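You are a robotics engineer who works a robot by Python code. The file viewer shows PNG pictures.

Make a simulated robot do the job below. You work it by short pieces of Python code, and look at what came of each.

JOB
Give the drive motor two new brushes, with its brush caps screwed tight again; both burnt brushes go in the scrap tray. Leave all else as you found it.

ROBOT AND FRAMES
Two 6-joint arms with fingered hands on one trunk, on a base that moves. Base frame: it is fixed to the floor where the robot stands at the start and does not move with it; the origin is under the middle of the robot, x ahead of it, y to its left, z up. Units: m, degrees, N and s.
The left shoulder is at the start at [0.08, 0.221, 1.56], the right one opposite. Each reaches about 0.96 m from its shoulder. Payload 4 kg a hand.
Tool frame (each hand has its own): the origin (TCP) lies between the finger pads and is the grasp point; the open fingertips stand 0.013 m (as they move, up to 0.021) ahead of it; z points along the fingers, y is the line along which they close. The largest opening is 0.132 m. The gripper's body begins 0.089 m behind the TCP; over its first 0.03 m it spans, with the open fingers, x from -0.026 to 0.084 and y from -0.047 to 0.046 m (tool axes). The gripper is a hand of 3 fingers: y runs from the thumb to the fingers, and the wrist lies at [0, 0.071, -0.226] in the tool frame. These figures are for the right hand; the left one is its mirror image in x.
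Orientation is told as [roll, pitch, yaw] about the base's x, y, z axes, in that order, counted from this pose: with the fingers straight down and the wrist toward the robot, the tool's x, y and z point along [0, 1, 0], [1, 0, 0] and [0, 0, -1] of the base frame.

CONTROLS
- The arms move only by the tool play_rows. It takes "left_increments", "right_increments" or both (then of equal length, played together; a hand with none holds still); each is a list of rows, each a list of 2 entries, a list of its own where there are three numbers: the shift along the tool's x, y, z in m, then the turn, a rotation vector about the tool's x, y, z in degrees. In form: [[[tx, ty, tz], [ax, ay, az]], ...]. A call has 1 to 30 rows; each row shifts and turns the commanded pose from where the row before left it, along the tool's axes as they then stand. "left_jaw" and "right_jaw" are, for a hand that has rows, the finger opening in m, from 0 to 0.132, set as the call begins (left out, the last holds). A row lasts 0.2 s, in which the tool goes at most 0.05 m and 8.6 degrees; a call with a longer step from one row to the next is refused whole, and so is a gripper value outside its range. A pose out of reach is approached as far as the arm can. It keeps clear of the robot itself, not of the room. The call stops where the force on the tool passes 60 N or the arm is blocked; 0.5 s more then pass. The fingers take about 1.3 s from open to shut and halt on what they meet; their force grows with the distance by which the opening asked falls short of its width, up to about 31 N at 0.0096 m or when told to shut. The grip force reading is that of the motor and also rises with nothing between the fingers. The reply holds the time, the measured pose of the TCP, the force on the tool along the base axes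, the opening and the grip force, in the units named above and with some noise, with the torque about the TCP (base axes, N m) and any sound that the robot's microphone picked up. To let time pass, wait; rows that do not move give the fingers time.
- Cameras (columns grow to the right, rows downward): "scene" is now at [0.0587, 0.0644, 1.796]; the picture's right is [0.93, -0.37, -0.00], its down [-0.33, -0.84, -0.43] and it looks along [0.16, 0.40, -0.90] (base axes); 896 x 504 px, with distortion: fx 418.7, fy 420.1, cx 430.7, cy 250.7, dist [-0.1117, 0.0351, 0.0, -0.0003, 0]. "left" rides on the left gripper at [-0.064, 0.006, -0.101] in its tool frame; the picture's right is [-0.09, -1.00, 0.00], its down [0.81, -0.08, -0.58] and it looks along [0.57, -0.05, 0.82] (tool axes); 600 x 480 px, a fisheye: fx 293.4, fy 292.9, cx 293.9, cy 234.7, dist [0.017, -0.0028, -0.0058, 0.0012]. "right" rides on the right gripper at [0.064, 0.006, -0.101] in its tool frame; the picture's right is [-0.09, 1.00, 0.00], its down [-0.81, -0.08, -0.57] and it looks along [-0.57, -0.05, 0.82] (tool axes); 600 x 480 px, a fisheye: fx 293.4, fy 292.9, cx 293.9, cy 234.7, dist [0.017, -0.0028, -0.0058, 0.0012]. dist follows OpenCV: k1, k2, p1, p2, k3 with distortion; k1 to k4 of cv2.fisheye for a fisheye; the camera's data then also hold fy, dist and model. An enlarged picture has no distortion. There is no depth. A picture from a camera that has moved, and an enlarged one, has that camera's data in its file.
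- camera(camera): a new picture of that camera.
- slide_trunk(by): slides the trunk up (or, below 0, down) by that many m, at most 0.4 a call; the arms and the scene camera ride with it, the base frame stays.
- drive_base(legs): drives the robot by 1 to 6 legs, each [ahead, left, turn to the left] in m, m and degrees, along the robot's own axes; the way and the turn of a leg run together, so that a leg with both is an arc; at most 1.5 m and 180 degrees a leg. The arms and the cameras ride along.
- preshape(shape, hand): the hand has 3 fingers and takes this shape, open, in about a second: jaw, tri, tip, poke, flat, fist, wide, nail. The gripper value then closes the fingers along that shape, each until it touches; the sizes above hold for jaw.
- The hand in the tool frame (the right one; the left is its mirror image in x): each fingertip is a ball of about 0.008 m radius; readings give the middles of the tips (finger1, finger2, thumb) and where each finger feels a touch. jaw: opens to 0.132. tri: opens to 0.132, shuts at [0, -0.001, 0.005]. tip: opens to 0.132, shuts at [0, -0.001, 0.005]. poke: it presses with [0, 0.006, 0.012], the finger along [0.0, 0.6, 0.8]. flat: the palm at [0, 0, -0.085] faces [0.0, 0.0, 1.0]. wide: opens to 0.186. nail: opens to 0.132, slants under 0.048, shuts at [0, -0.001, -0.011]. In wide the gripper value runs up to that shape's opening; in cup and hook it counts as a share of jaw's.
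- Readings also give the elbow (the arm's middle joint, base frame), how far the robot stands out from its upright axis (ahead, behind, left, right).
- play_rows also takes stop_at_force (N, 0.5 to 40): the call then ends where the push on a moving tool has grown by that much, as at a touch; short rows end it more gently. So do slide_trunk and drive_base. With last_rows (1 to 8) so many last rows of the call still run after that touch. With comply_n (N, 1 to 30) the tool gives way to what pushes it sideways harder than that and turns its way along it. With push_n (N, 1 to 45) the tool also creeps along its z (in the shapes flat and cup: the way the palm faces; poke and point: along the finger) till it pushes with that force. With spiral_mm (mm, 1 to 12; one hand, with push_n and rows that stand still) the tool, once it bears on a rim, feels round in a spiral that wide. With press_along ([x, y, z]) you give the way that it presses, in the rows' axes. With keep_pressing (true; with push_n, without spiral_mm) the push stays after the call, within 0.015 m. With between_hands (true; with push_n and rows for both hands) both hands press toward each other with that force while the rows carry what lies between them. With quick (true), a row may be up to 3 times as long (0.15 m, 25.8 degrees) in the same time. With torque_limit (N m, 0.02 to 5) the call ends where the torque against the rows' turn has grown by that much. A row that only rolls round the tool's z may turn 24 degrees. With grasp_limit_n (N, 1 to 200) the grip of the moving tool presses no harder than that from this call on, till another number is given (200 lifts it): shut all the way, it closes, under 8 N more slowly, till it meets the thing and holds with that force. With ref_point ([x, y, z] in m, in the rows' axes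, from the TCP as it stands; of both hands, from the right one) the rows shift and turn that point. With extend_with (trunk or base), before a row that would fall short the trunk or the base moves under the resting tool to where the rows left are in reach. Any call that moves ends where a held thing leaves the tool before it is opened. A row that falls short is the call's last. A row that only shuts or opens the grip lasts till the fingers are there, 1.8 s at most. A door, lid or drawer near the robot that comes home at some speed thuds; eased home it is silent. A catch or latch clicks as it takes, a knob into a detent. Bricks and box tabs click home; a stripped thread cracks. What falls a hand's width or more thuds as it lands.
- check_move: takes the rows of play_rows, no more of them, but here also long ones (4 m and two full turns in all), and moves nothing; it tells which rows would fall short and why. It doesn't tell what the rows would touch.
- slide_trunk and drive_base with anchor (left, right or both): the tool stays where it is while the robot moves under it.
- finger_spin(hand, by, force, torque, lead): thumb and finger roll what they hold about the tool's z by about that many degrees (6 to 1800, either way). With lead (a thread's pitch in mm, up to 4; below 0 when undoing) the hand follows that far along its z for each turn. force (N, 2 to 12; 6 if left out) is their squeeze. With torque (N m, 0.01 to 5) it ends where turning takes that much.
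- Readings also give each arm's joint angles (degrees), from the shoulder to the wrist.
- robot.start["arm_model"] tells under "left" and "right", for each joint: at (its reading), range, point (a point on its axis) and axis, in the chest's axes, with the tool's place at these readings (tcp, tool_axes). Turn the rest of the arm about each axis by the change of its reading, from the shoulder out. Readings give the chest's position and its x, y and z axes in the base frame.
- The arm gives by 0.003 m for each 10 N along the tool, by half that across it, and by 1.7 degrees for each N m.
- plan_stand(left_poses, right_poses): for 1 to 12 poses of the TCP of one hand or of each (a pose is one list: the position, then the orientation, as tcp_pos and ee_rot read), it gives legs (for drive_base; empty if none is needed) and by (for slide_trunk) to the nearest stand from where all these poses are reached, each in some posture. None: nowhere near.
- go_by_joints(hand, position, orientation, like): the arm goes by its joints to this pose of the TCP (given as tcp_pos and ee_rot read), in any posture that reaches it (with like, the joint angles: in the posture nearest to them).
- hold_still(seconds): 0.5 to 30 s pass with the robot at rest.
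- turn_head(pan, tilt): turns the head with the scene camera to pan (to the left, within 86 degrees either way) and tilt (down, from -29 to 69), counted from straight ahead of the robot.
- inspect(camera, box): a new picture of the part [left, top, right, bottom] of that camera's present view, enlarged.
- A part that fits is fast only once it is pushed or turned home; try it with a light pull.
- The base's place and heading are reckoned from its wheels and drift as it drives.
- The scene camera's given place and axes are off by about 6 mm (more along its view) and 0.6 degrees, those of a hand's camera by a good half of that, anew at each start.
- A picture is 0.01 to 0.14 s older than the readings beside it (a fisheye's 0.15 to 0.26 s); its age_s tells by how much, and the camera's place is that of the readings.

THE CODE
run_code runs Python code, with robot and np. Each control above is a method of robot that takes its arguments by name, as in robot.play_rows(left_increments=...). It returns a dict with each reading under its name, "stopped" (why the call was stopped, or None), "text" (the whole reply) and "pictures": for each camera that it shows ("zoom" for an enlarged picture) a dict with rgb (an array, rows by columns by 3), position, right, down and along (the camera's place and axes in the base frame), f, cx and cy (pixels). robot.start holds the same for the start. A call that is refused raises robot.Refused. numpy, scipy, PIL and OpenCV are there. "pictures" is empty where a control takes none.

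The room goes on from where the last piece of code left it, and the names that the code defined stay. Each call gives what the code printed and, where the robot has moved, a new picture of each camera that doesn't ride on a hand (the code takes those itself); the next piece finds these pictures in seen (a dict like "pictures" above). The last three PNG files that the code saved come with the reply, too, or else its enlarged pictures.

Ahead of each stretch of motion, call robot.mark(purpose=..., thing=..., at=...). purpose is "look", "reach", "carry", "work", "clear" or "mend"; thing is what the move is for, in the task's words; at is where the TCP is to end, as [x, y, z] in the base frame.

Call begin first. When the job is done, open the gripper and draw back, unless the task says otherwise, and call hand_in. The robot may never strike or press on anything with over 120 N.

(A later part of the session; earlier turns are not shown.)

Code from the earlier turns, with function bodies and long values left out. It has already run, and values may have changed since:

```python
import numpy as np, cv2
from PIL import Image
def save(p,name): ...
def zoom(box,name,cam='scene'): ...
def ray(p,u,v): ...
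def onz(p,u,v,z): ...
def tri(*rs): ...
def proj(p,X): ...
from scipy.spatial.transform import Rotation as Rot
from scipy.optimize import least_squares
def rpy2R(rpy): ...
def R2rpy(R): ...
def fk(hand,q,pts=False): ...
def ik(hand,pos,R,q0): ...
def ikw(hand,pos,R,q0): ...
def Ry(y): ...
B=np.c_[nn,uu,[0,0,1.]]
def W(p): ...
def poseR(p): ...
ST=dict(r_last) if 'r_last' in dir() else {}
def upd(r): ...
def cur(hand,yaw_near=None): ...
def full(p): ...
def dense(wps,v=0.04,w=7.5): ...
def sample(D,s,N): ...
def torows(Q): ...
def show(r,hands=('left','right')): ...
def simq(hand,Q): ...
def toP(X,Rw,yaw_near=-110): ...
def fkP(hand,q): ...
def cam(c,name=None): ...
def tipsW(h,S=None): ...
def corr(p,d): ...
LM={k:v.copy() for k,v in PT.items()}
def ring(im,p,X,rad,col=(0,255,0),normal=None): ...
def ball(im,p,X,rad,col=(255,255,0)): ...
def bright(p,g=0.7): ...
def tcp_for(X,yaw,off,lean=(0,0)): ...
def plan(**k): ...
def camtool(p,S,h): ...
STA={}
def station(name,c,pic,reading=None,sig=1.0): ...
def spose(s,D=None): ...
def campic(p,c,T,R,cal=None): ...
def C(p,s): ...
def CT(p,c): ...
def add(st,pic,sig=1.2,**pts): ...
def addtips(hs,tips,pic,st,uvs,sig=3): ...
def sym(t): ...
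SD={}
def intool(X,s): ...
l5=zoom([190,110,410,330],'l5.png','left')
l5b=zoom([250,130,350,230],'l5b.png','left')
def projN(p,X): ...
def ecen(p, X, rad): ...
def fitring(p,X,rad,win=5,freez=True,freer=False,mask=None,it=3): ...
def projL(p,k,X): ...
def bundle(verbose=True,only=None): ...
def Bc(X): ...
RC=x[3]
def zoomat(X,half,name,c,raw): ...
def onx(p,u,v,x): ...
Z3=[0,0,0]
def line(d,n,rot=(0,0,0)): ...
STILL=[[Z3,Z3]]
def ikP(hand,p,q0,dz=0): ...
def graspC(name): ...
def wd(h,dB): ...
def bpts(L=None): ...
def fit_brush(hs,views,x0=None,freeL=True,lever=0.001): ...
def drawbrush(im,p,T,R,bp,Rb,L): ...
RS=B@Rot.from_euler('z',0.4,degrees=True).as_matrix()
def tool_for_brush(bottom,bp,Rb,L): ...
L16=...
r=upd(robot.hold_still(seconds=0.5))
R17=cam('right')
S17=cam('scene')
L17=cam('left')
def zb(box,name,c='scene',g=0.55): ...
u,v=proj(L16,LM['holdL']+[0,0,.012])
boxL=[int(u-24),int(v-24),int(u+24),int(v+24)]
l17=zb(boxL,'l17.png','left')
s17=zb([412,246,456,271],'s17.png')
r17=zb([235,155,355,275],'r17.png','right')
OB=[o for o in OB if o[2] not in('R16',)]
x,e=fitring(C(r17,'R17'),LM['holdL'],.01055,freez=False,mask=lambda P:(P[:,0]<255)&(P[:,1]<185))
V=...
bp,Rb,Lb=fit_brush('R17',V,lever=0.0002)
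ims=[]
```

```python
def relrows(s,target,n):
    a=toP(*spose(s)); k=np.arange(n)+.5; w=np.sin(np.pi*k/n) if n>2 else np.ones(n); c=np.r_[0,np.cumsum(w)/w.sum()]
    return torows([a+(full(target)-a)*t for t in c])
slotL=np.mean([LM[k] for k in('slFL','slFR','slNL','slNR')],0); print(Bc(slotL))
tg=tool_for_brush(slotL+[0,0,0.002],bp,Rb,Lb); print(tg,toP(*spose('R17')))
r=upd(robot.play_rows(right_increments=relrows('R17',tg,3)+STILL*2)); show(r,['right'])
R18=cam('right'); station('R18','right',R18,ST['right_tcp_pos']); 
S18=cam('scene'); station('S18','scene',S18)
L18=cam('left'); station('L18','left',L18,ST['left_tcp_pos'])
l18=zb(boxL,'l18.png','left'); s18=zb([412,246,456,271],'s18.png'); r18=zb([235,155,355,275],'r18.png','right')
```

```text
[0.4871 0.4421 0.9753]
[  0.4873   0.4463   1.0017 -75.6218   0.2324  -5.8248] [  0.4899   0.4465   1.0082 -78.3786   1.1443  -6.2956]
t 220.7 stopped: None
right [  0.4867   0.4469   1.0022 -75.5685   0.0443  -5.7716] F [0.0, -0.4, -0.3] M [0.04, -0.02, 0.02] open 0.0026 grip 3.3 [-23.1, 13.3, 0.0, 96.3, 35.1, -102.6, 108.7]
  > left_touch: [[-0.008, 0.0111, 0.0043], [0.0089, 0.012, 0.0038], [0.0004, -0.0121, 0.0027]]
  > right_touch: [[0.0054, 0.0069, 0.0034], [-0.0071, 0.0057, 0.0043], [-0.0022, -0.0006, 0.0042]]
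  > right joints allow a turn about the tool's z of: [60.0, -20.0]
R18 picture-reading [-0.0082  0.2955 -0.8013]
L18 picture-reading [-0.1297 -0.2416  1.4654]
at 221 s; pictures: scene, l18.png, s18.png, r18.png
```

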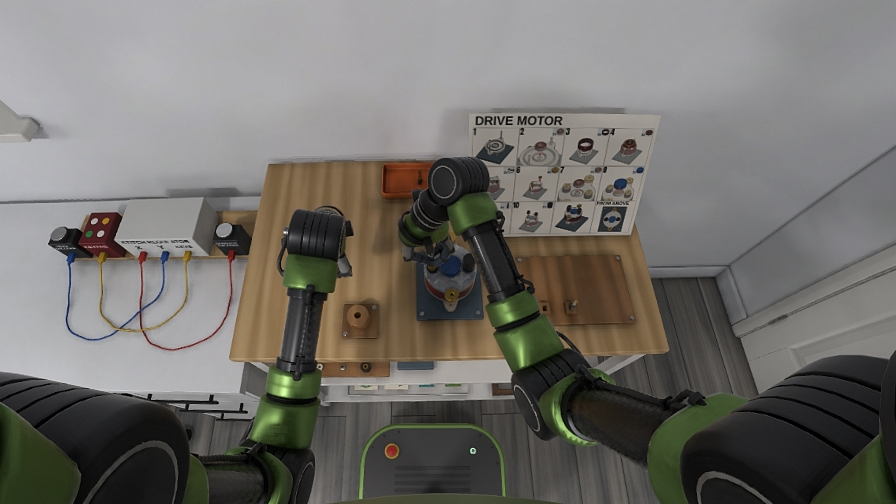

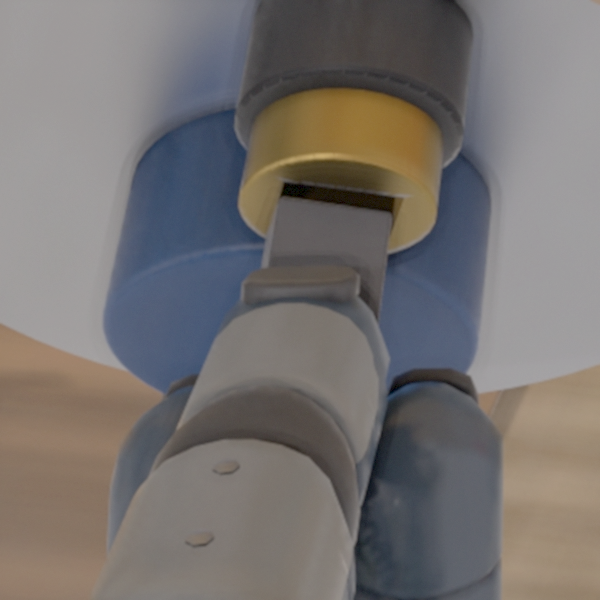

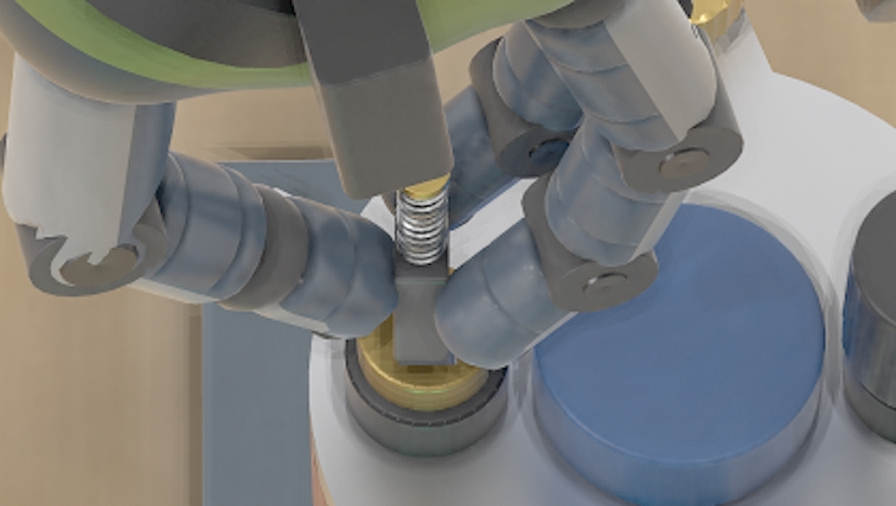

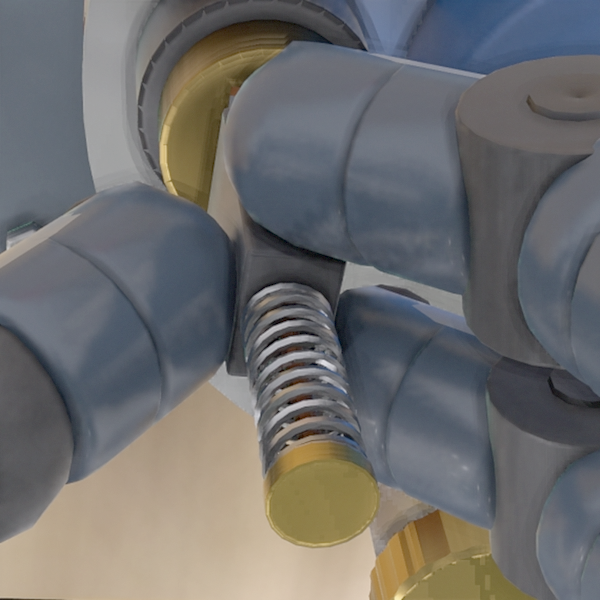

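```python
def offset(views,slot,R=None):
    # views: (pic, station, {slot corner:uv}, {brush bottom corner:uv}); returns the brush bottom's offset from the slot centre, in slot axes
    SLc={'FL':[.0064,.0044,0],'FR':[.0064,-.0044,0],'NL':[-.0064,.0044,0],'NR':[-.0064,-.0044,0]}
    def f(x):
        res=[]; Rz=Rot.from_euler('z',x[3]).as_matrix()
        for pic,s,sl,br in views:
            p=C(pic,s); sh=np.mean([np.array(uv)-proj(p,slot+RS@SLc[k]) for k,uv in sl.items()],0)
            for k,uv in br.items(): res.append(proj(p,slot+RS@(x[:3]+Rz@bpts(1e-9)['b'+k]))+sh-uv)
        return np.concatenate(res)
    s=least_squares(f,np.zeros(4),x_scale=1e-3); print('offset mm',s.x[:3]*1e3,'yaw',np.degrees(s.x[3]),'res',np.round(s.fun,1)); return s.x
o=offset([(s18,'S18',dict(NL=(399,364.5),NR=(456,364.5)),dict(NL=(394,361),NR=(449,361))),(l18,'L18',dict(NL=(285,183),FL=(403,198)),dict(NL=(280,196),FL=(392,212)))],slotL)
```

```text
offset mm [-0.7225  0.794   1.6927] yaw -1.0590413688942304 res [ 0.7  0.3 -0.7  0.3  0.   0.3  0.3 -0.1]
at 221 s; pictures: none, as the robot has not moved
```

```python
robot.mark(purpose='carry',thing='first new brush',at=(np.array(ST['right_tcp_pos'])-[0,0,0.01]).tolist())
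rows=[[wd('right',[0.0007,-0.0008,0]).tolist(),[0,0,-0.7]]]+STILL+[[wd('right',[0,0,-0.002]).tolist(),Z3]]*5+STILL*2
r=upd(robot.play_rows(right_increments=rows,stop_at_force=2.0)); show(r,['right']); print(r.get('right_mean force'))
l19=zb(boxL,'l19.png','left'); s19=zb([412,246,456,271],'s19.png'); r19=zb([235,155,355,275],'r19.png','right')
```

```text
t 222.7 stopped: None
right [  0.4871   0.4478   0.9919 -74.976    0.0599  -5.9899] F [-0.1, -0.4, 0.2] M [-0.01, 0.03, -0.03] open 0.0026 grip 3.1 [-23.1, 13.2, 0.0, 94.8, 35.0, -101.7, 107.4]
  > left_touch: [[-0.0077, 0.0111, 0.0038], [0.0091, 0.0117, 0.0047], [0.0009, -0.0116, 0.0027]]
  > right_touch: [[0.0047, 0.0061, 0.0043], [-0.0067, 0.0057, 0.005], [-0.0013, -0.0006, 0.0039]]
  > right joints allow a turn about the tool's z of: [60.0, -20.0]
[-0.09, 0.19, 0.35]
at 223 s; pictures: scene, l19.png, s19.png, r19.png
```

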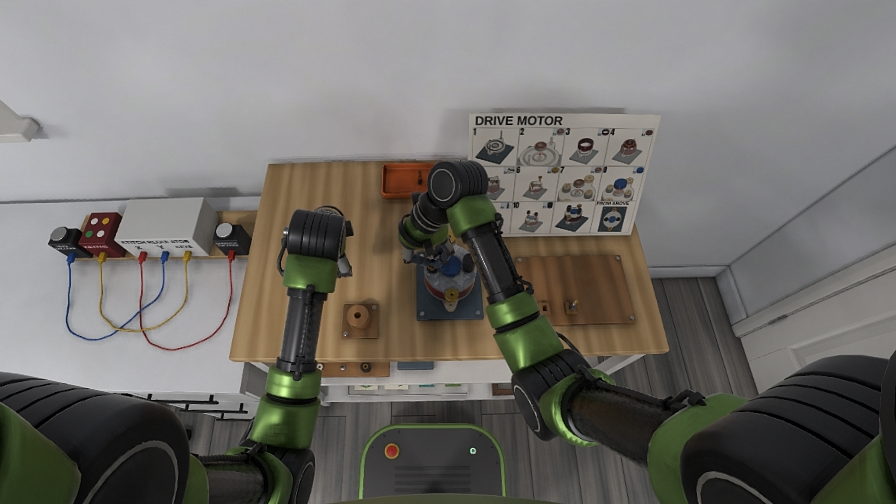

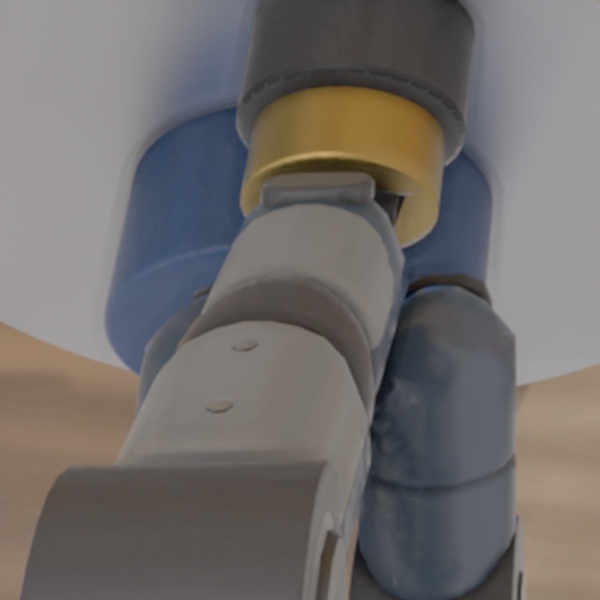

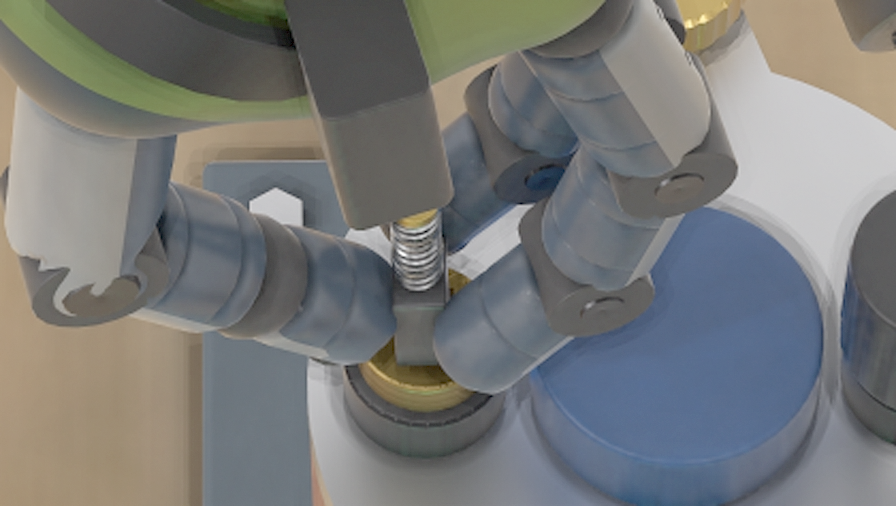

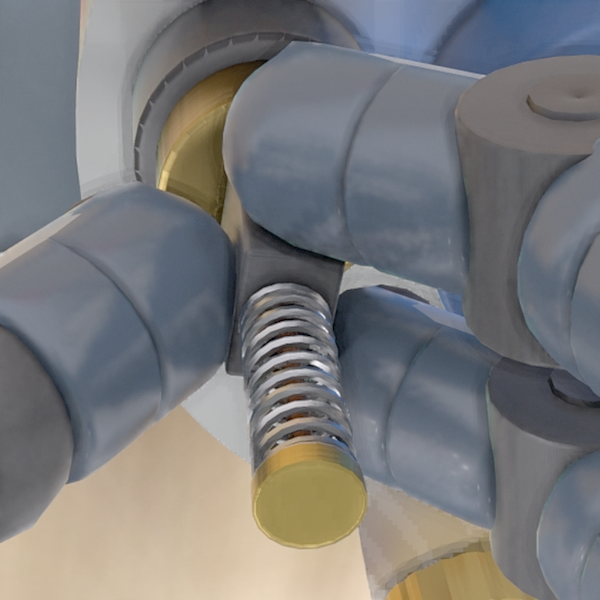

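```python
robot.mark(purpose='clear',thing='first new brush',at=ST['right_tcp_pos'])
r=upd(robot.play_rows(right_increments=STILL*3,right_jaw=0.02)); show(r,['right'])
l20=zb(boxL,'l20.png','left'); s20=zb([412,246,456,271],'s20.png'); r20=zb([235,155,355,275],'r20.png','right')
```

```text
t 224.3 stopped: None
right [  0.487    0.448    0.9918 -74.976    0.0599  -5.9899] F [-0.2, -0.7, 0.1] M [-0.01, 0.04, 0.03] open 0.0203 grip 0.0 [-23.2, 13.2, 0.0, 94.8, 35.0, -101.7, 107.4]
  > left_touch: [[-0.0083, 0.0113, 0.0047], [0.0087, 0.0122, 0.0036], [0.0007, -0.0117, 0.0029]]
  > right joints allow a turn about the tool's z of: [60.0, -20.0]
at 224 s; pictures: scene, l20.png, s20.png, r20.png
```

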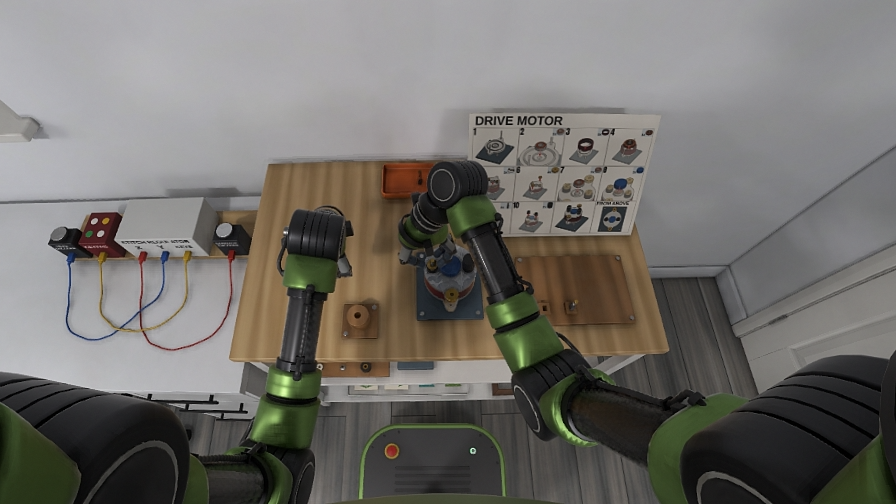

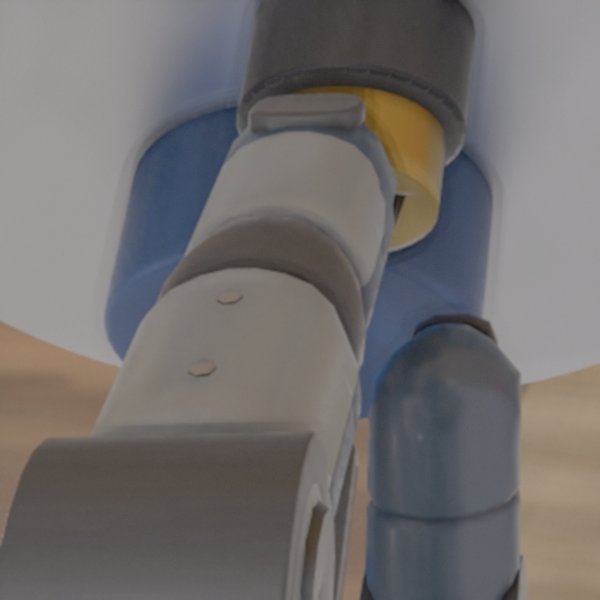

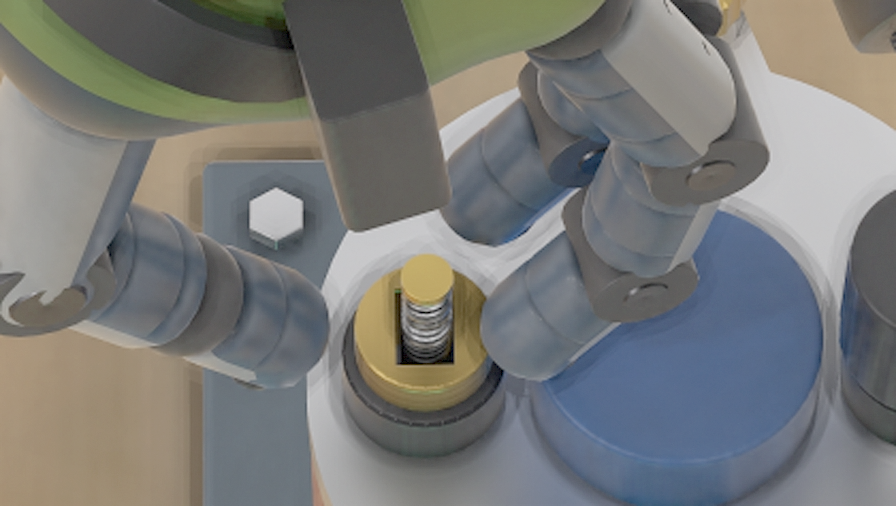

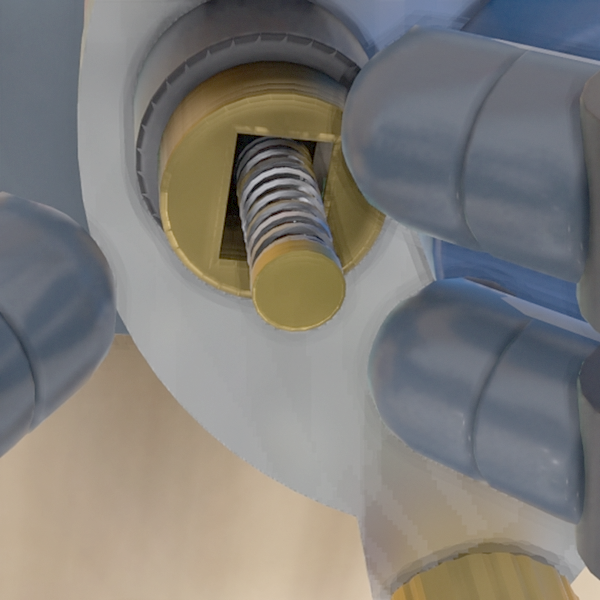

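```python
R20=cam('right'); station('R20','right',R20,ST['right_tcp_pos']); S20=cam('scene'); station('S20','scene',S20)
add('R20',r20,2,slFL=(237,133),slFR=(331,143),slNL=(220,259),newL=(298,291))
add('S20',s20,1.5,slNL=(397,364.5),slNR=(454,364),newL=(427,278),holdL=(426,330),scFL=(276,213))
bundle(only=['R20','S20','newL','holdL'])
L20=cam('left'); lc=zb([240,160,345,265],'lc.png','left',0.45)
pl=CT(lc,'left'); x,e=fitring(pl,np.array([-0.0012,0.0026,-0.0076]),RC,win=10,it=4); print('cap in tool',x,e)
im=bright(lc,0.45); ring(im,pl,x[:3],RC); ring(im,pl,x[:3]+[0,0,.0255],RC,(255,0,0)); Image.fromarray(im).save('o.png')
```

```text
R20 picture-reading [0.1262 0.3471 0.083 ]
cost 133.12017907783851 274
scene [ 1.45   -5.1487 -7.9822] [ 0.1072 -0.3149  0.1364] +- [2.3832 2.367  2.1927]
left [-0.4597 -0.9141  3.989 ] [-0.092  -0.1446  0.0031] +- [0.3593 0.3409 0.6115]
right [4.4538 2.7754 4.4128] [0.1466 0.234  0.301 ] +- [0.3047 0.3128 0.5374]
R20 [-0.2832 -1.0192  0.5585] [-0.0116 -0.0021 -0.0002]
S20 [ 0.1706 -0.3198  0.1225] [ 0.0029 -0.0027  0.0389]
holdL [0.487  0.4423 0.9748] [0.3383 0.4041 0.556 ]
newL [0.4873 0.442  0.9911] [0.374  0.4221 0.6143]
res c2FL S7 [1.7994 0.4999]
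res slFL R8 [2.5399 1.7045]
res slNR R8 [-2.0255 -1.299 ]
res c1NL S13 [-0.6272  1.7882]
res [0.012  0.0186 0.0057] R13 [-1.751  -1.6422]
cap in tool [-0.0025  0.0022 -0.0095  0.0133] 0.3555167088644884
at 224 s; pictures: lc.png, o.png
```

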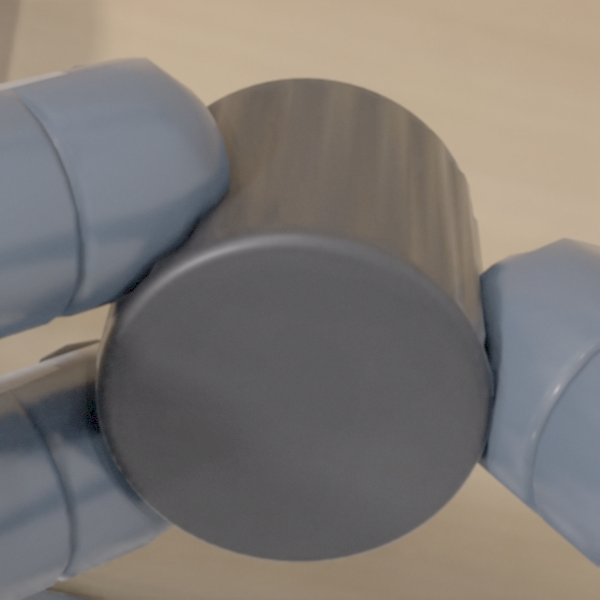

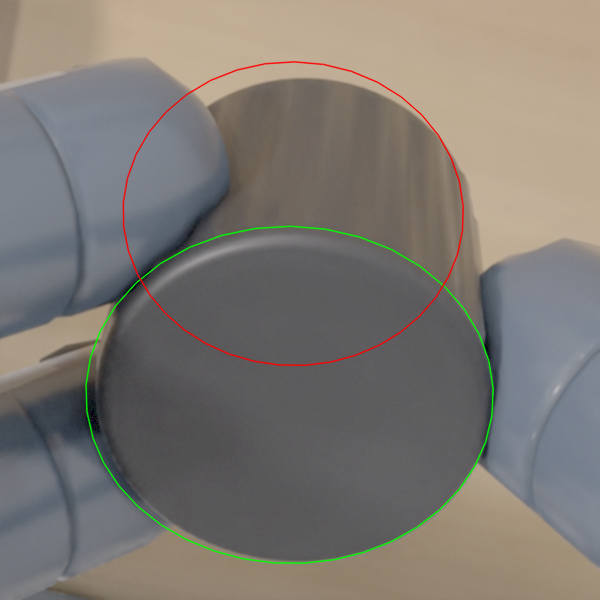

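```python
_b=np.linspace(0,2*np.pi,720,endpoint=False); _c=np.c_[np.cos(_b),np.sin(_b),0*_b]
def dring(p,X,Rm,rad,pts):
    P=projN(p,X+rad*_c@Rm.T); out=[]; cen=P.mean(0)
    for q in np.array(pts,float):
        j=np.argmin(((P-q)**2).sum(1)); t=P[(j+1)%720]-P[j-1]; n=np.array([t[1],-t[0]])/np.linalg.norm(t)
        if n@(P[j]-cen)<0: n=-n
        out.append(n@(q-P[j]))
    return np.array(out)
p5=C(l5b,'L5'); x5,e=fitring(C(l5,'L5'),LM['capL']+[0,0,.003],RC,win=8,it=4)
s=least_squares(lambda h:dring(p5,x5[:3]-[0,0,h[0]],np.eye(3),RC,[(275,257),(200,274),(350,268),(142,318),(408,309)]),[0.025],x_scale=1e-3); print('H',s.x,s.fun); HC=float(s.x[0])
def fit_cap(views,x0=(0,0.002,-0.007,0,0)):
    # views: (camera in the left tool frame, top-ring points, bottom-ring points)
    def f(x):
        Rm=Rot.from_rotvec([x[3],x[4],0]).as_matrix(); res=[]
        for p,top,bot in views:
            if top: res.append(dring(p,x[:3],Rm,RC,top))
            if bot: res.append(dring(p,x[:3]+Rm@[0,0,HC],Rm,RC,bot))
        return np.concatenate(res)
    s=least_squares(f,x0,x_scale=[1e-3]*3+[.03]*2,diff_step=None); x=s.x; Rm=Rot.from_rotvec([x[3],x[4],0]).as_matrix()
    print('top',x[:3]*1e3,'tilt',np.degrees(x[3:]),'bottom',(x[:3]+Rm@[0,0,HC])*1e3,'res',np.round(s.fun,1)); return x[:3],Rm
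pl=CT(lc,'left')
ct,Rc=fit_cap([(pl,[(97,395),(300,561),(493,400),(165,518),(440,513),(290,231),(230,552),(370,549)],[(207,107),(250,86),(305,78),(370,91),(430,127),(462,172)])])
im=bright(lc,0.45); ring(im,pl,ct,RC,normal=Rc[:,2]); ring(im,pl,ct+Rc@[0,0,HC],RC,(255,0,0),normal=Rc[:,2]); Image.fromarray(im).save('o.png')
```

```text
H [0.026] [-1.4613 -1.4241  2.2322 -0.8885  2.3561]
top [-0.349   1.6825 -6.3962] tilt [2.1548 1.4735] bottom [ 0.3207  0.7032 19.6255] res [ 1.4 -1.2  1.5  0.2  1.  -0.6  0.6 -2.2  0.5  0.2 -0.7 -1.9  0.4  1.1]
at 224 s; pictures: o.png
```

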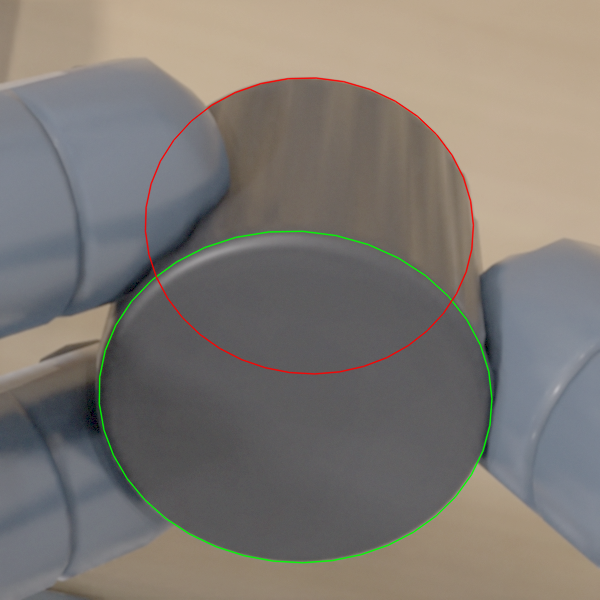

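```python
def tool_for_cap(bottom,yaw):
    R=poseR([0,0,0,yaw])@Rc.T; return toP(bottom-R@(ct+Rc@[0,0,HC]),R,yaw)
axL=(LM['holdL']+LM['capL'])/2; axL[2]=0; print(Bc(axL))
hvC=tool_for_cap(axL+[0,0,0.997],-128); print(hvC)
waitR=[0.475,0.13,1.04,-168,0,0]
c=cur('right'); cl=cur('left')
RWp=[c+[0,0,0.03,0,0,1],[0.485,0.38,1.04,-95,0,-2],waitR]
LWp=[[0.482,0.60,1.025,-165,0,0],[hvC[0],0.48,1.033,-136,hvC[4],hvC[5]],hvC+[0,0.002,0.008,0,0,0],hvC]
kw,Q=plan(v=0.035,right=RWp,left=LWp)
for h in Q:
    for o in simq(h,Q[h])[::2]: print(h,o)
for k in kw: kw[k]=kw[k]+STILL*2
t=robot.check_move(**kw)['text']; print(t)
```

```text
[0.4872 0.4422 0.    ]
[   0.4882    0.4432    1.0166 -128.       -2.4878   -0.7909]
right ([0.487, 0.448, 0.992, -74.976, 0.06, -5.99], [-23, 14, 93, 35, -101, 107], 0.0)
right ([0.487, 0.448, 1.019, -74.976, 0.06, -5.147], [-23, 15, 97, 36, -105, 110], 0.0)
right ([0.486, 0.402, 1.039, -88.561, 0.011, -2.522], [-17, 10, 106, 37, -102, 117], 0.0)
right ([0.484, 0.352, 1.04, -103.25, 0.0, -1.582], [-10, 6, 112, 35, -98, 124], 0.0)
right ([0.482, 0.302, 1.04, -117.958, 0.0, -0.954], [-4, 2, 116, 32, -94, 130], 0.0)
right ([0.48, 0.251, 1.04, -132.672, 0.0, -0.48], [3, 0, 118, 29, -91, 137], 0.0)
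right ([0.478, 0.201, 1.04, -147.391, 0.0, -0.165], [9, -1, 120, 25, -87, 144], 0.0)
right ([0.476, 0.15, 1.04, -162.111, 0.0, -0.014], [15, -2, 120, 21, -84, 151], 0.0)
right ([0.475, 0.13, 1.04, -168.0, 0.0, -0.0], [18, -2, 120, 19, -83, 154], 0.0)
left ([0.482, 0.627, 0.998, -170.0, 0.214, -0.064], [-8, -5, 117, -12, -73, -162], 0.0)
left ([0.482, 0.619, 1.009, -168.622, 0.169, -0.031], [-10, -5, 118, -14, -75, -160], 0.0)
left ([0.482, 0.593, 1.026, -163.532, -0.093, -0.01], [-15, -2, 118, -20, -81, -151], 0.0)
left ([0.484, 0.563, 1.03, -156.532, -0.799, -0.204], [-20, 1, 116, -26, -87, -141], 0.0)
left ([0.486, 0.535, 1.032, -149.54, -1.591, -0.469], [-24, 4, 112, -31, -92, -133], 0.0)
left ([0.487, 0.507, 1.033, -142.531, -2.231, -0.697], [-28, 7, 108, -35, -98, -125], 0.0)
left ([0.488, 0.478, 1.033, -135.495, -2.488, -0.791], [-32, 11, 104, -38, -103, -116], 0.0)
left ([0.488, 0.449, 1.027, -128.529, -2.488, -0.791], [-35, 14, 99, -40, -107, -108], 0.0)
left ([0.488, 0.443, 1.017, -128.0, -2.488, -0.791], [-36, 14, 96, -40, -106, -106], 0.0)
every row is in reach
left fingertips at the last pose, as now bent (base frame): [[0.325, 0.554, 1.014], [0.347, 0.544, 1.013], [0.348, 0.579, 1.013]]
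right fingertips at the last pose, as now bent (base frame): [[0.408, 0.239, 1.034], [0.397, 0.26, 1.033], [0.435, 0.267, 1.035]]
at 224 s; pictures: scene
```

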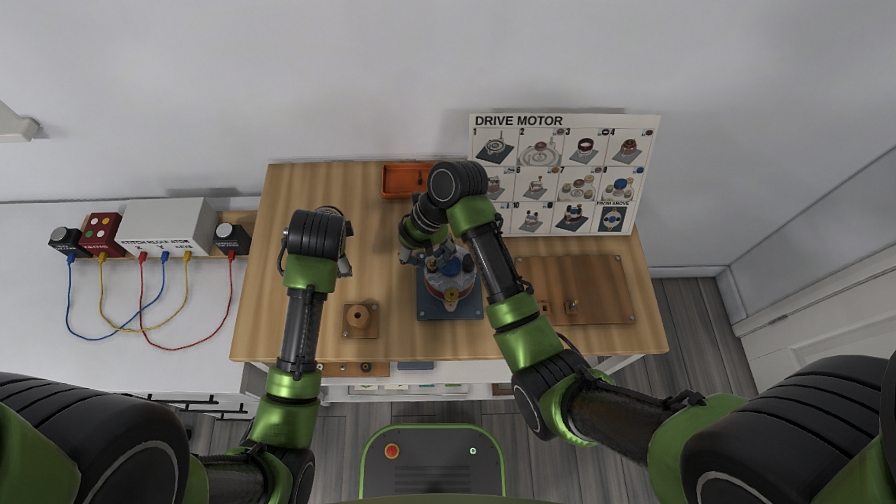

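```python
robot.mark(purpose='carry',thing='left brush cap',at=W(hvC-[0,0,0.024,0,0,0]).tolist())
r=upd(robot.play_rows(**kw)); show(r)
R21=cam('right','r.png'); station('R21','right',R21,ST['right_tcp_pos']); L21=cam('left'); station('L21','left',L21,ST['left_tcp_pos'])
def box(raw,X,half):
    u,v=proj(raw,X); return [int(u-half),int(v-half),int(u+half),int(v+half)]
r21=zb(box(C(R21,'R21'),axL+[0,0,0.995],30),'r21.png','right',0.6)
l21=zb([215,90,385,260],'l21.png','left',0.55)
```

```text
t 228.8 stopped: None
left [   0.4886    0.4446    1.0181 -127.8275   -2.4723   -0.7394] F [-0.2, -0.6, -0.7] M [0.01, 0.01, -0.01] open 0.0208 grip 30.9 [-36.1, 14.2, 0.0, 97.1, -40.1, -107.0, -105.5]
right [   0.4745    0.1286    1.0393 -168.       -0.2934   -0.0624] F [-0.2, 0.3, 0.6] M [-0.03, 0.02, 0.0] open 0.0203 grip 0.0 [18.1, -1.9, 0.0, 120.6, 19.2, -83.3, 153.2]
  > left_touch: [[-0.0086, 0.0109, 0.0039], [0.0095, 0.0122, 0.0044], [0.0013, -0.0113, 0.0033]]
  > left joints allow a turn about the tool's z of: [70.0, -10.0]
  > right joints allow a turn about the tool's z of: [10.0, -60.0]
R21 picture-reading [ 0.9173 -0.1334 -0.8352]
L21 picture-reading [-1.0369  0.0268  0.5949]
at 229 s; pictures: scene, r.png, r21.png, l21.png
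```

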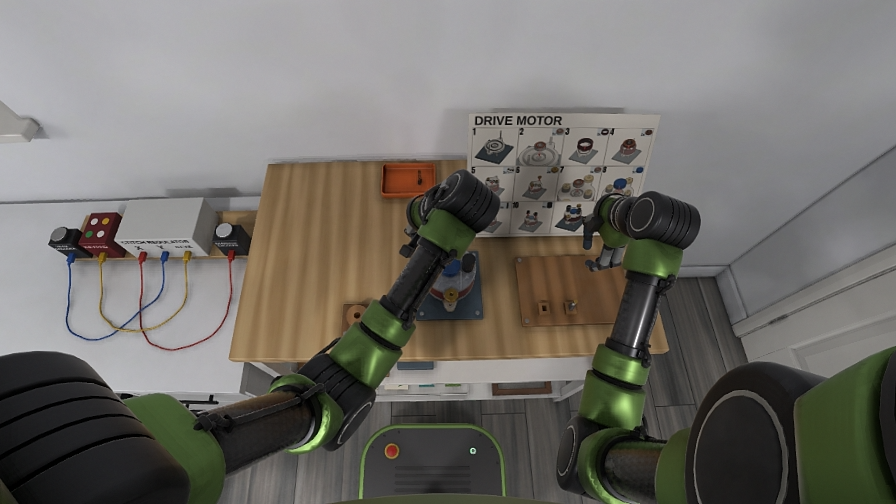

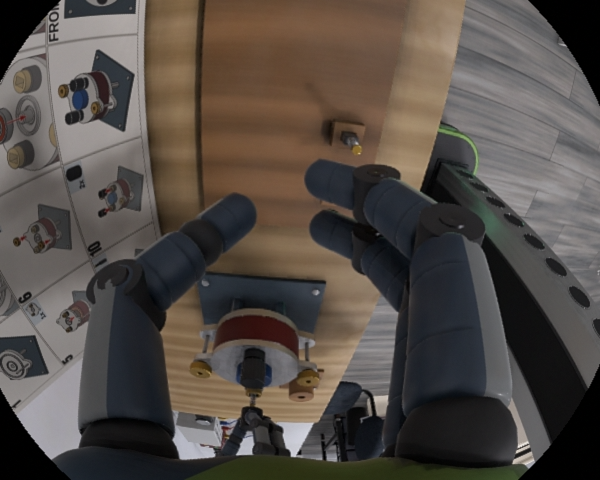

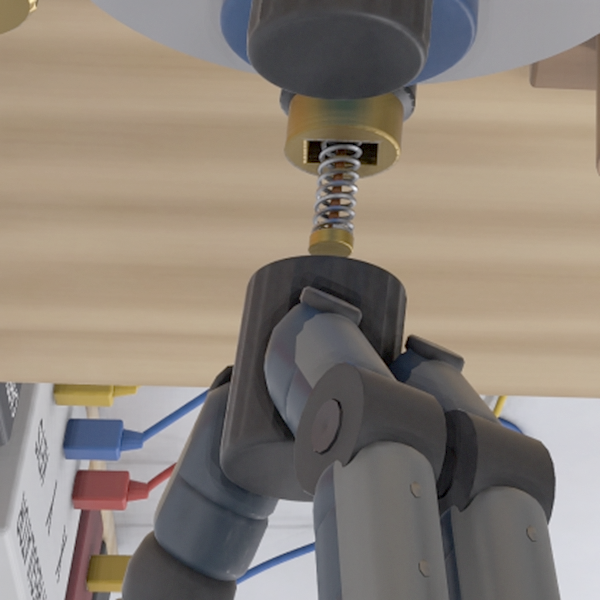

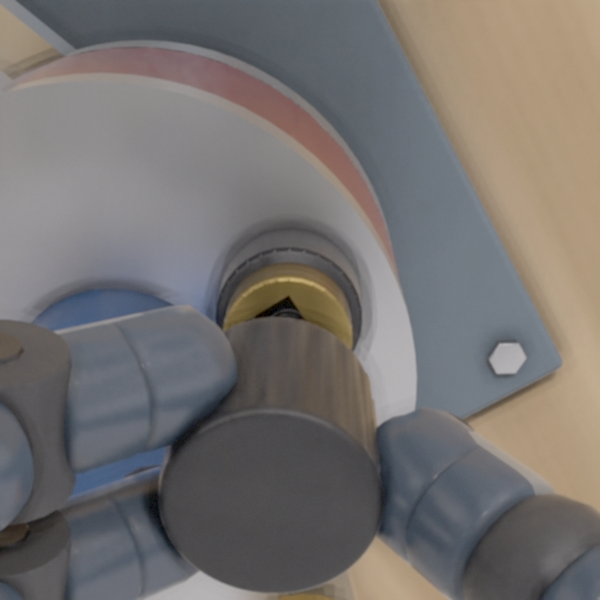

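```python
add('L21',l21,1.5,scFL=(507,358),slNL=(289,297))
add('R21',r21,2,slFR=(306,141),slNR=(378,143),slFL=(308,163),slNL=(376,165),holdL=(342.5,152),newL=(331,247))
bundle(only=['L21','R21','holdL'])
T,R=spose('L21')
x,e=fitring(C(l21,'L21'),LM['holdL'],.01055,freez=False,mask=lambda P:(P[:,1]<325)); print('holder in L21',Bc(x))
def intoolcam(p,s):
    T,R=spose(s); q=dict(p); q['position']=R.T@(p['position']-T)
    for k in('right','down','along'): q[k]=R.T@p[k]
    return q
ct2,Rc2=fit_cap([(CT(l21,'left'),[(159,497),(272,591),(381,500),(200,569),(345,568),(270,408)],[(240,326),(280,317),(320,326),(352,347)])])
print('cap bottom',Bc(T+R@(ct2+Rc2@[0,0,HC])),'axis',B.T@R@Rc2[:,2])
im=bright(r21,.6); p=C(r21,'R21'); ring(im,p,T+R@ct2,RC,normal=R@Rc2[:,2]); ring(im,p,T+R@(ct2+Rc2@[0,0,HC]),RC,(255,0,0),normal=R@Rc2[:,2]); ring(im,p,LM['holdL'],.01055)
for z in(0.998,1.024): ring(im,p,np.r_[LM['holdL'][:2],z],RC,(0,120,255))
im2=bright(l21,.55); p=C(l21,'L21'); ring(im2,p,LM['holdL'],.01055); ring(im2,p,T+R@(ct2+Rc2@[0,0,HC]),RC,(255,0,0),normal=R@Rc2[:,2])
Image.fromarray(np.hstack([im,im2])).save('o.png')
```

```text
cost 143.94785324715684 290
scene [ 0.43   -5.5542 -7.7649] [ 0.0861 -0.2671  0.1525] +- [2.2992 2.2895 2.1743]
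left [-0.5206 -0.9471  3.9625] [-0.1095 -0.1404  0.0108] +- [0.3509 0.3336 0.5971]
right [4.4482 2.7583 4.439 ] [0.141  0.2198 0.3359] +- [0.2931 0.2902 0.5255]
L21 [-0.187  -1.6066  0.3648] [ 0.0028 -0.0562  0.0092]
R21 [ 0.3478 -0.0152 -0.0427] [-0.0096 -0.0056 -0.0653]
holdL [0.4871 0.4426 0.975 ] [0.313  0.3727 0.5268]
res c2FL S7 [1.8063 0.5091]
res slFL R8 [2.6544 1.6604]
res slNR R8 [-1.975  -1.3525]
res c1NL S13 [-0.6336  1.7846]
res [0.012  0.0186 0.0057] R13 [-1.6945 -1.6617]
holder in L21 [0.487  0.4428 0.975 ]
top [ 0.7114  1.6661 -5.3335] tilt [3.4936 0.3375] bottom [ 0.8648  0.0788 20.6664] res [ 0.5 -0.5  1.1  0.8 -1.2 -0.4 -0.7  0.2 -0.4  0.5]
cap bottom [0.4872 0.4425 0.9981] axis [-0.0017  0.0323 -0.9995]
at 229 s; pictures: o.png
```

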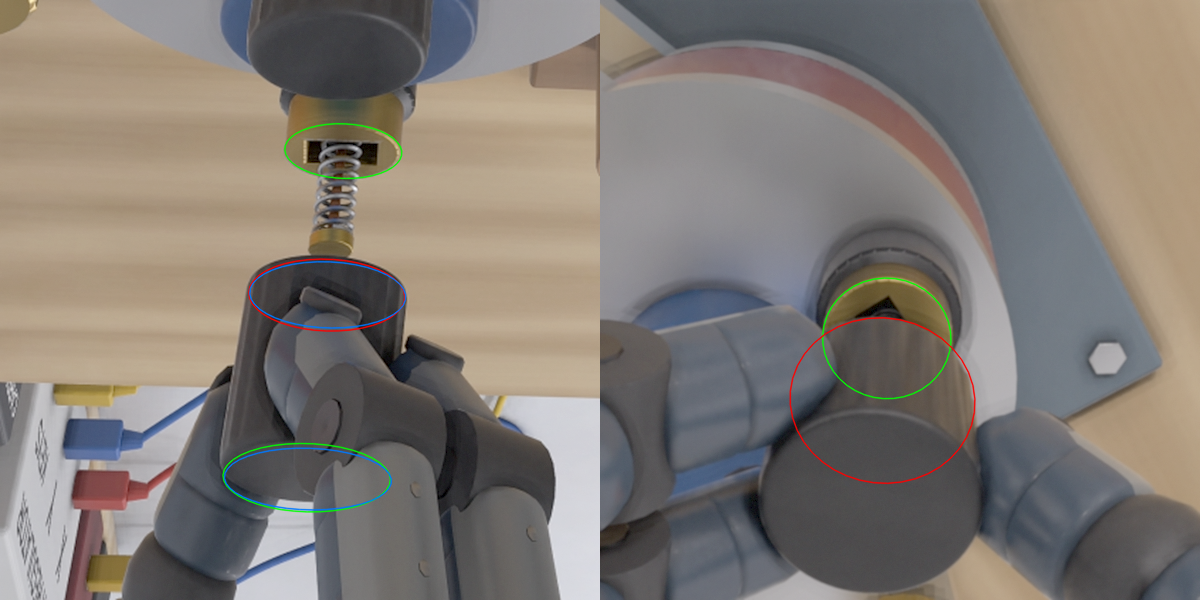

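```python
ct=(ct+ct2)/2; Rc=Rot.from_rotvec((Rot.from_matrix(Rc).as_rotvec()+Rot.from_matrix(Rc2).as_rotvec())/2).as_matrix()
axL=LM['holdL'].copy(); axL[2]=0
t1=tool_for_cap(axL+[0,0,0.980],-128); t2_=tool_for_cap(axL+[0,0,0.970],-128); a=toP(*spose('L21'),-128); print(a,t1)
Qd=[a+(t1-a)*k for k in (0,.15,.4,.7,1)]+[t1+(t2_-t1)*k for k in (.25,.5,.75,1)]
r=upd(robot.play_rows(left_increments=torows(Qd),stop_at_force=3.5,)); show(r,['left'])
r=upd(robot.hold_still(seconds=0.5)); show(r,['left']); print(r.get('left_mean force'))
L22=cam('left'); station('L22','left',L22,ST['left_tcp_pos'])
r22=zb(box(C(R21,'R21'),axL+[0,0,0.985],30),'r22.png','right',0.6)
l22=zb([215,110,385,280],'l22.png','left',0.55)
```

```text
[   0.4875    0.4433    1.0188 -127.8373   -2.5101   -0.6989] [   0.4877    0.4439    1.0001 -128.       -2.4523   -1.668 ]
t 231.0 stopped: stopped in row 8 (left hand): the force on the tool changed by as much as was asked; the commanded pose now lies on the row's line, as far along as the tool got
left [   0.4875    0.444     0.993  -128.222    -2.439    -1.6434] F [-0.7, -0.5, -1.1] M [0.04, -0.07, 0.01] open 0.0208 grip 30.7 [-35.8, 12.8, 0.0, 94.9, -38.6, -103.4, -103.0]
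  > left_touch: [[-0.0075, 0.0117, 0.0041], [0.0084, 0.0114, 0.0065], [0.0012, -0.0121, 0.003]]
  > left joints allow a turn about the tool's z of: [70.0, -20.0]
  > stopped in row 8 (left hand): the force on the tool changed by as much as was asked; the commanded pose now lies on the row's line, as far along as the tool got
t 231.5 stopped: None
left [   0.4872    0.4438    0.9934 -128.2204   -2.3152   -1.4863] F [-0.9, -1.2, 0.0] M [0.1, -0.08, -0.01] open 0.0202 grip 22.2 [-35.8, 12.8, 0.0, 94.9, -38.6, -103.4, -103.0]
  > left_touch: [[-0.0081, 0.011, 0.0044], [0.0091, 0.0115, 0.0035], [0.0012, -0.012, 0.0037]]
[-1.1, -1.06, -0.84]
L22 picture-reading [ 0.2216 -0.0265 -1.236 ]
at 231 s; pictures: scene, r22.png, l22.png
```

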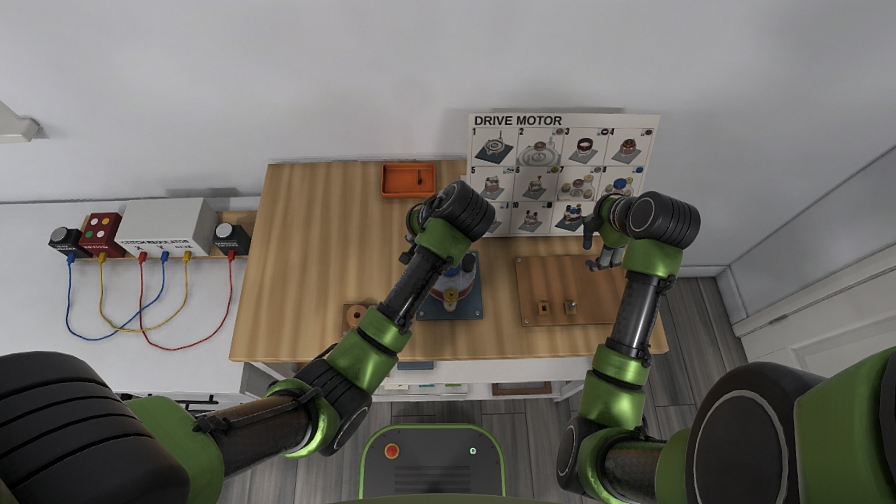

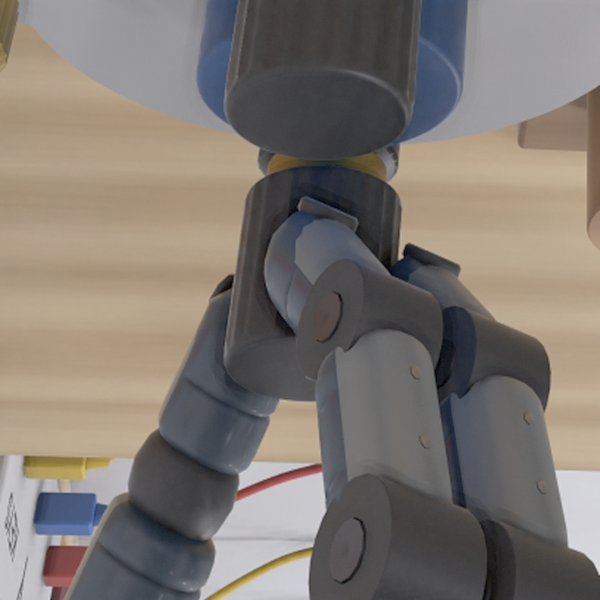

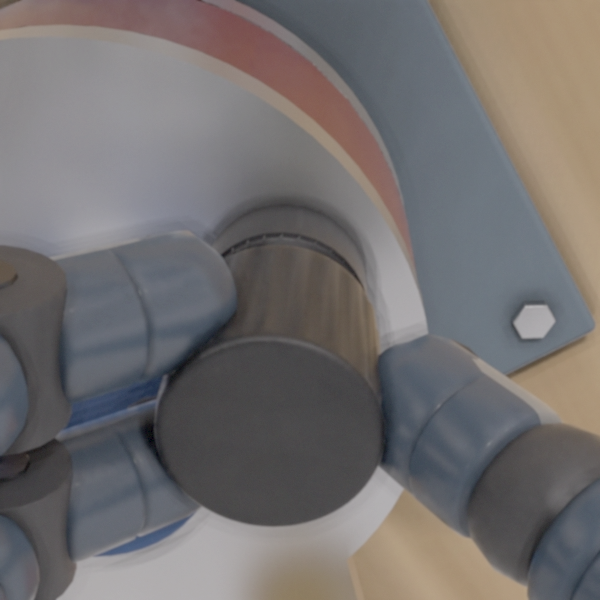

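```python
robot.mark(purpose='work',thing='left brush cap',at=ST['left_tcp_pos'])
def turnrows(h,centre,deg,n,dz=0.0):
    # turn about the vertical line through centre; deg>0 is clockwise from above
    T=np.array(ST[h+'_tcp_pos']); R=rpy2R(ST[h+'_ee_rot']); rows=[]
    c=R.T@(np.r_[centre[:2],T[2]]-T) if len(centre)==3 and centre[2]>0.5 else np.array(centre,float)
    ax=R.T@[0,0,-1.]
    for i in range(n):
        rv=ax*deg/n; Ri=Rot.from_rotvec(rv,degrees=True).as_matrix()
        rows.append([(c-Ri@c+ax*dz/n).tolist(),rv.tolist()])
    return rows
cmid=ct+Rc@[0,0,0.0105]; print(cmid)
rows=turnrows('left',cmid,64,8,0.0003)
r=upd(robot.play_rows(left_increments=rows+STILL*2,push_n=3,torque_limit=0.3)); show(r,['left']); print(r.get('left_mean force'))
r23=zb(box(C(R21,'R21'),axL+[0,0,0.985],30),'r23.png','right',0.6)
l23=zb([215,110,385,280],'l23.png','left',0.55)
```

```text
[0.0003 0.0012 0.0046]
t 233.7 stopped: None
left [   0.4895    0.4425    0.9929 -192.2113   -2.4355    1.0383] F [0.4, 1.1, 4.9] M [0.0, -0.04, -0.02] open 0.0196 grip 31.5 [-31.1, 5.1, 0.0, 104.8, -12.5, -74.3, -161.3]
  > left_touch: [[-0.0083, 0.0105, 0.0042], [0.0085, 0.0119, 0.0062], [0.0007, -0.012, 0.0037]]
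  > left joints allow a turn about the tool's z of: [10.0, -80.0]
[-0.35, 0.92, 3.3]
at 234 s; pictures: scene, r23.png, l23.png
```

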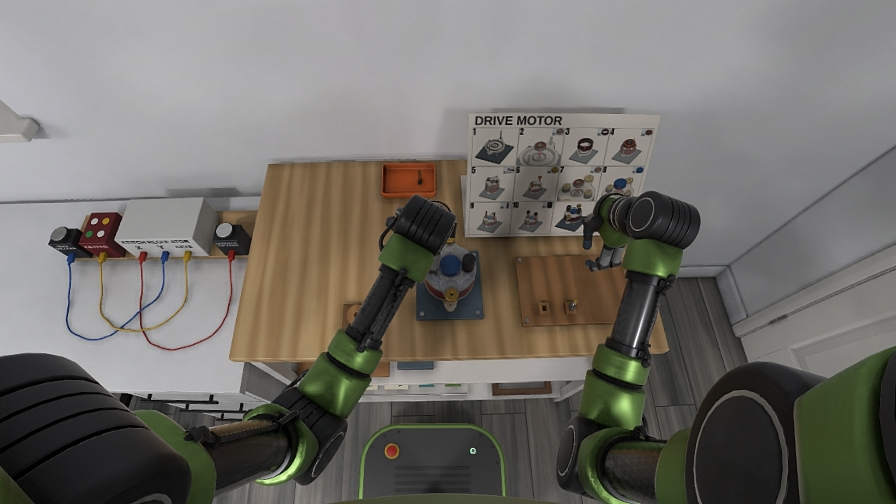

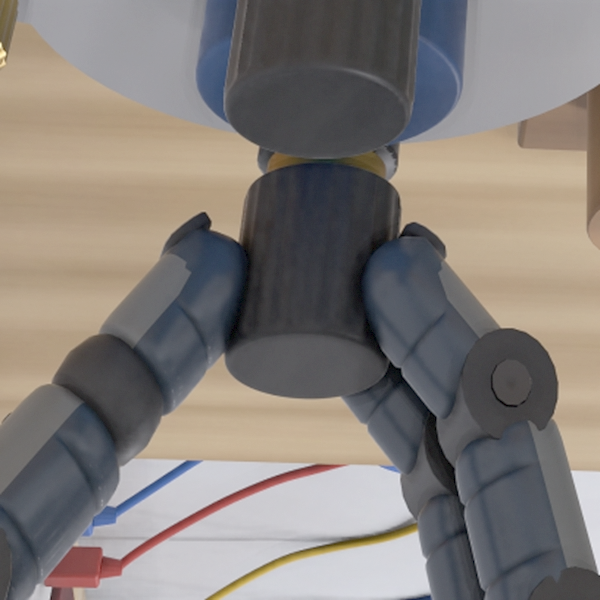

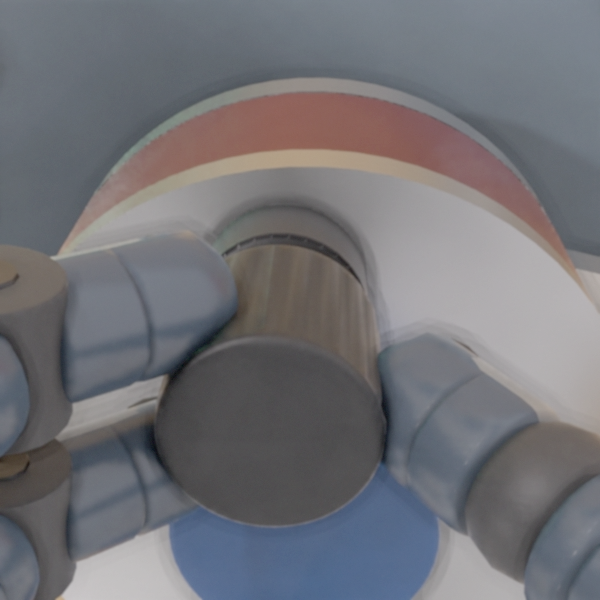

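```python
gS=tcp_for(axL+[0,0,0.9982],-130,[0,0.0008,-0.005]); print(gS)
kw,Q=plan(w=8,left=[gS],N=10)
r=upd(robot.play_rows(left_increments=STILL*3+kw['left_increments'],left_jaw=0.031)); show(r,['left'])
r=upd(robot.finger_spin(hand='left',by=1100,force=8,torque=0.3,lead=1.5)); show(r,['left'])
r24=zb(box(C(R21,'R21'),axL+[0,0,0.985],30),'r24.png','right',0.6)
l24=zb([215,110,385,280],'l24.png','left',0.55)
```

```text
[   0.4876    0.4432    0.9932 -130.        0.        0.    ]
t 238.0 stopped: None
left [   0.4863    0.443     0.992  -129.6997   -0.2439    0.3324] F [0.4, 0.2, 0.1] M [-0.02, 0.01, 0.02] open 0.0313 grip 0.0 [-37.4, 11.9, 0.0, 95.5, -41.2, -102.1, -102.8]
  > left joints allow a turn about the tool's z of: [70.0, -20.0]
t 301.6 stopped: None
left [   0.489     0.4431    0.9892 -179.2002   -0.2014    0.0972] F [-0.1, -0.7, 0.2] M [-0.01, 0.03, 0.0] open 0.0282 grip 0.0 [-33.3, 4.3, 0.0, 104.8, -22.1, -75.5, -146.3]
  > fingers rolled: 410.0
  > strokes: 9
at 302 s; pictures: scene, r24.png, l24.png
```

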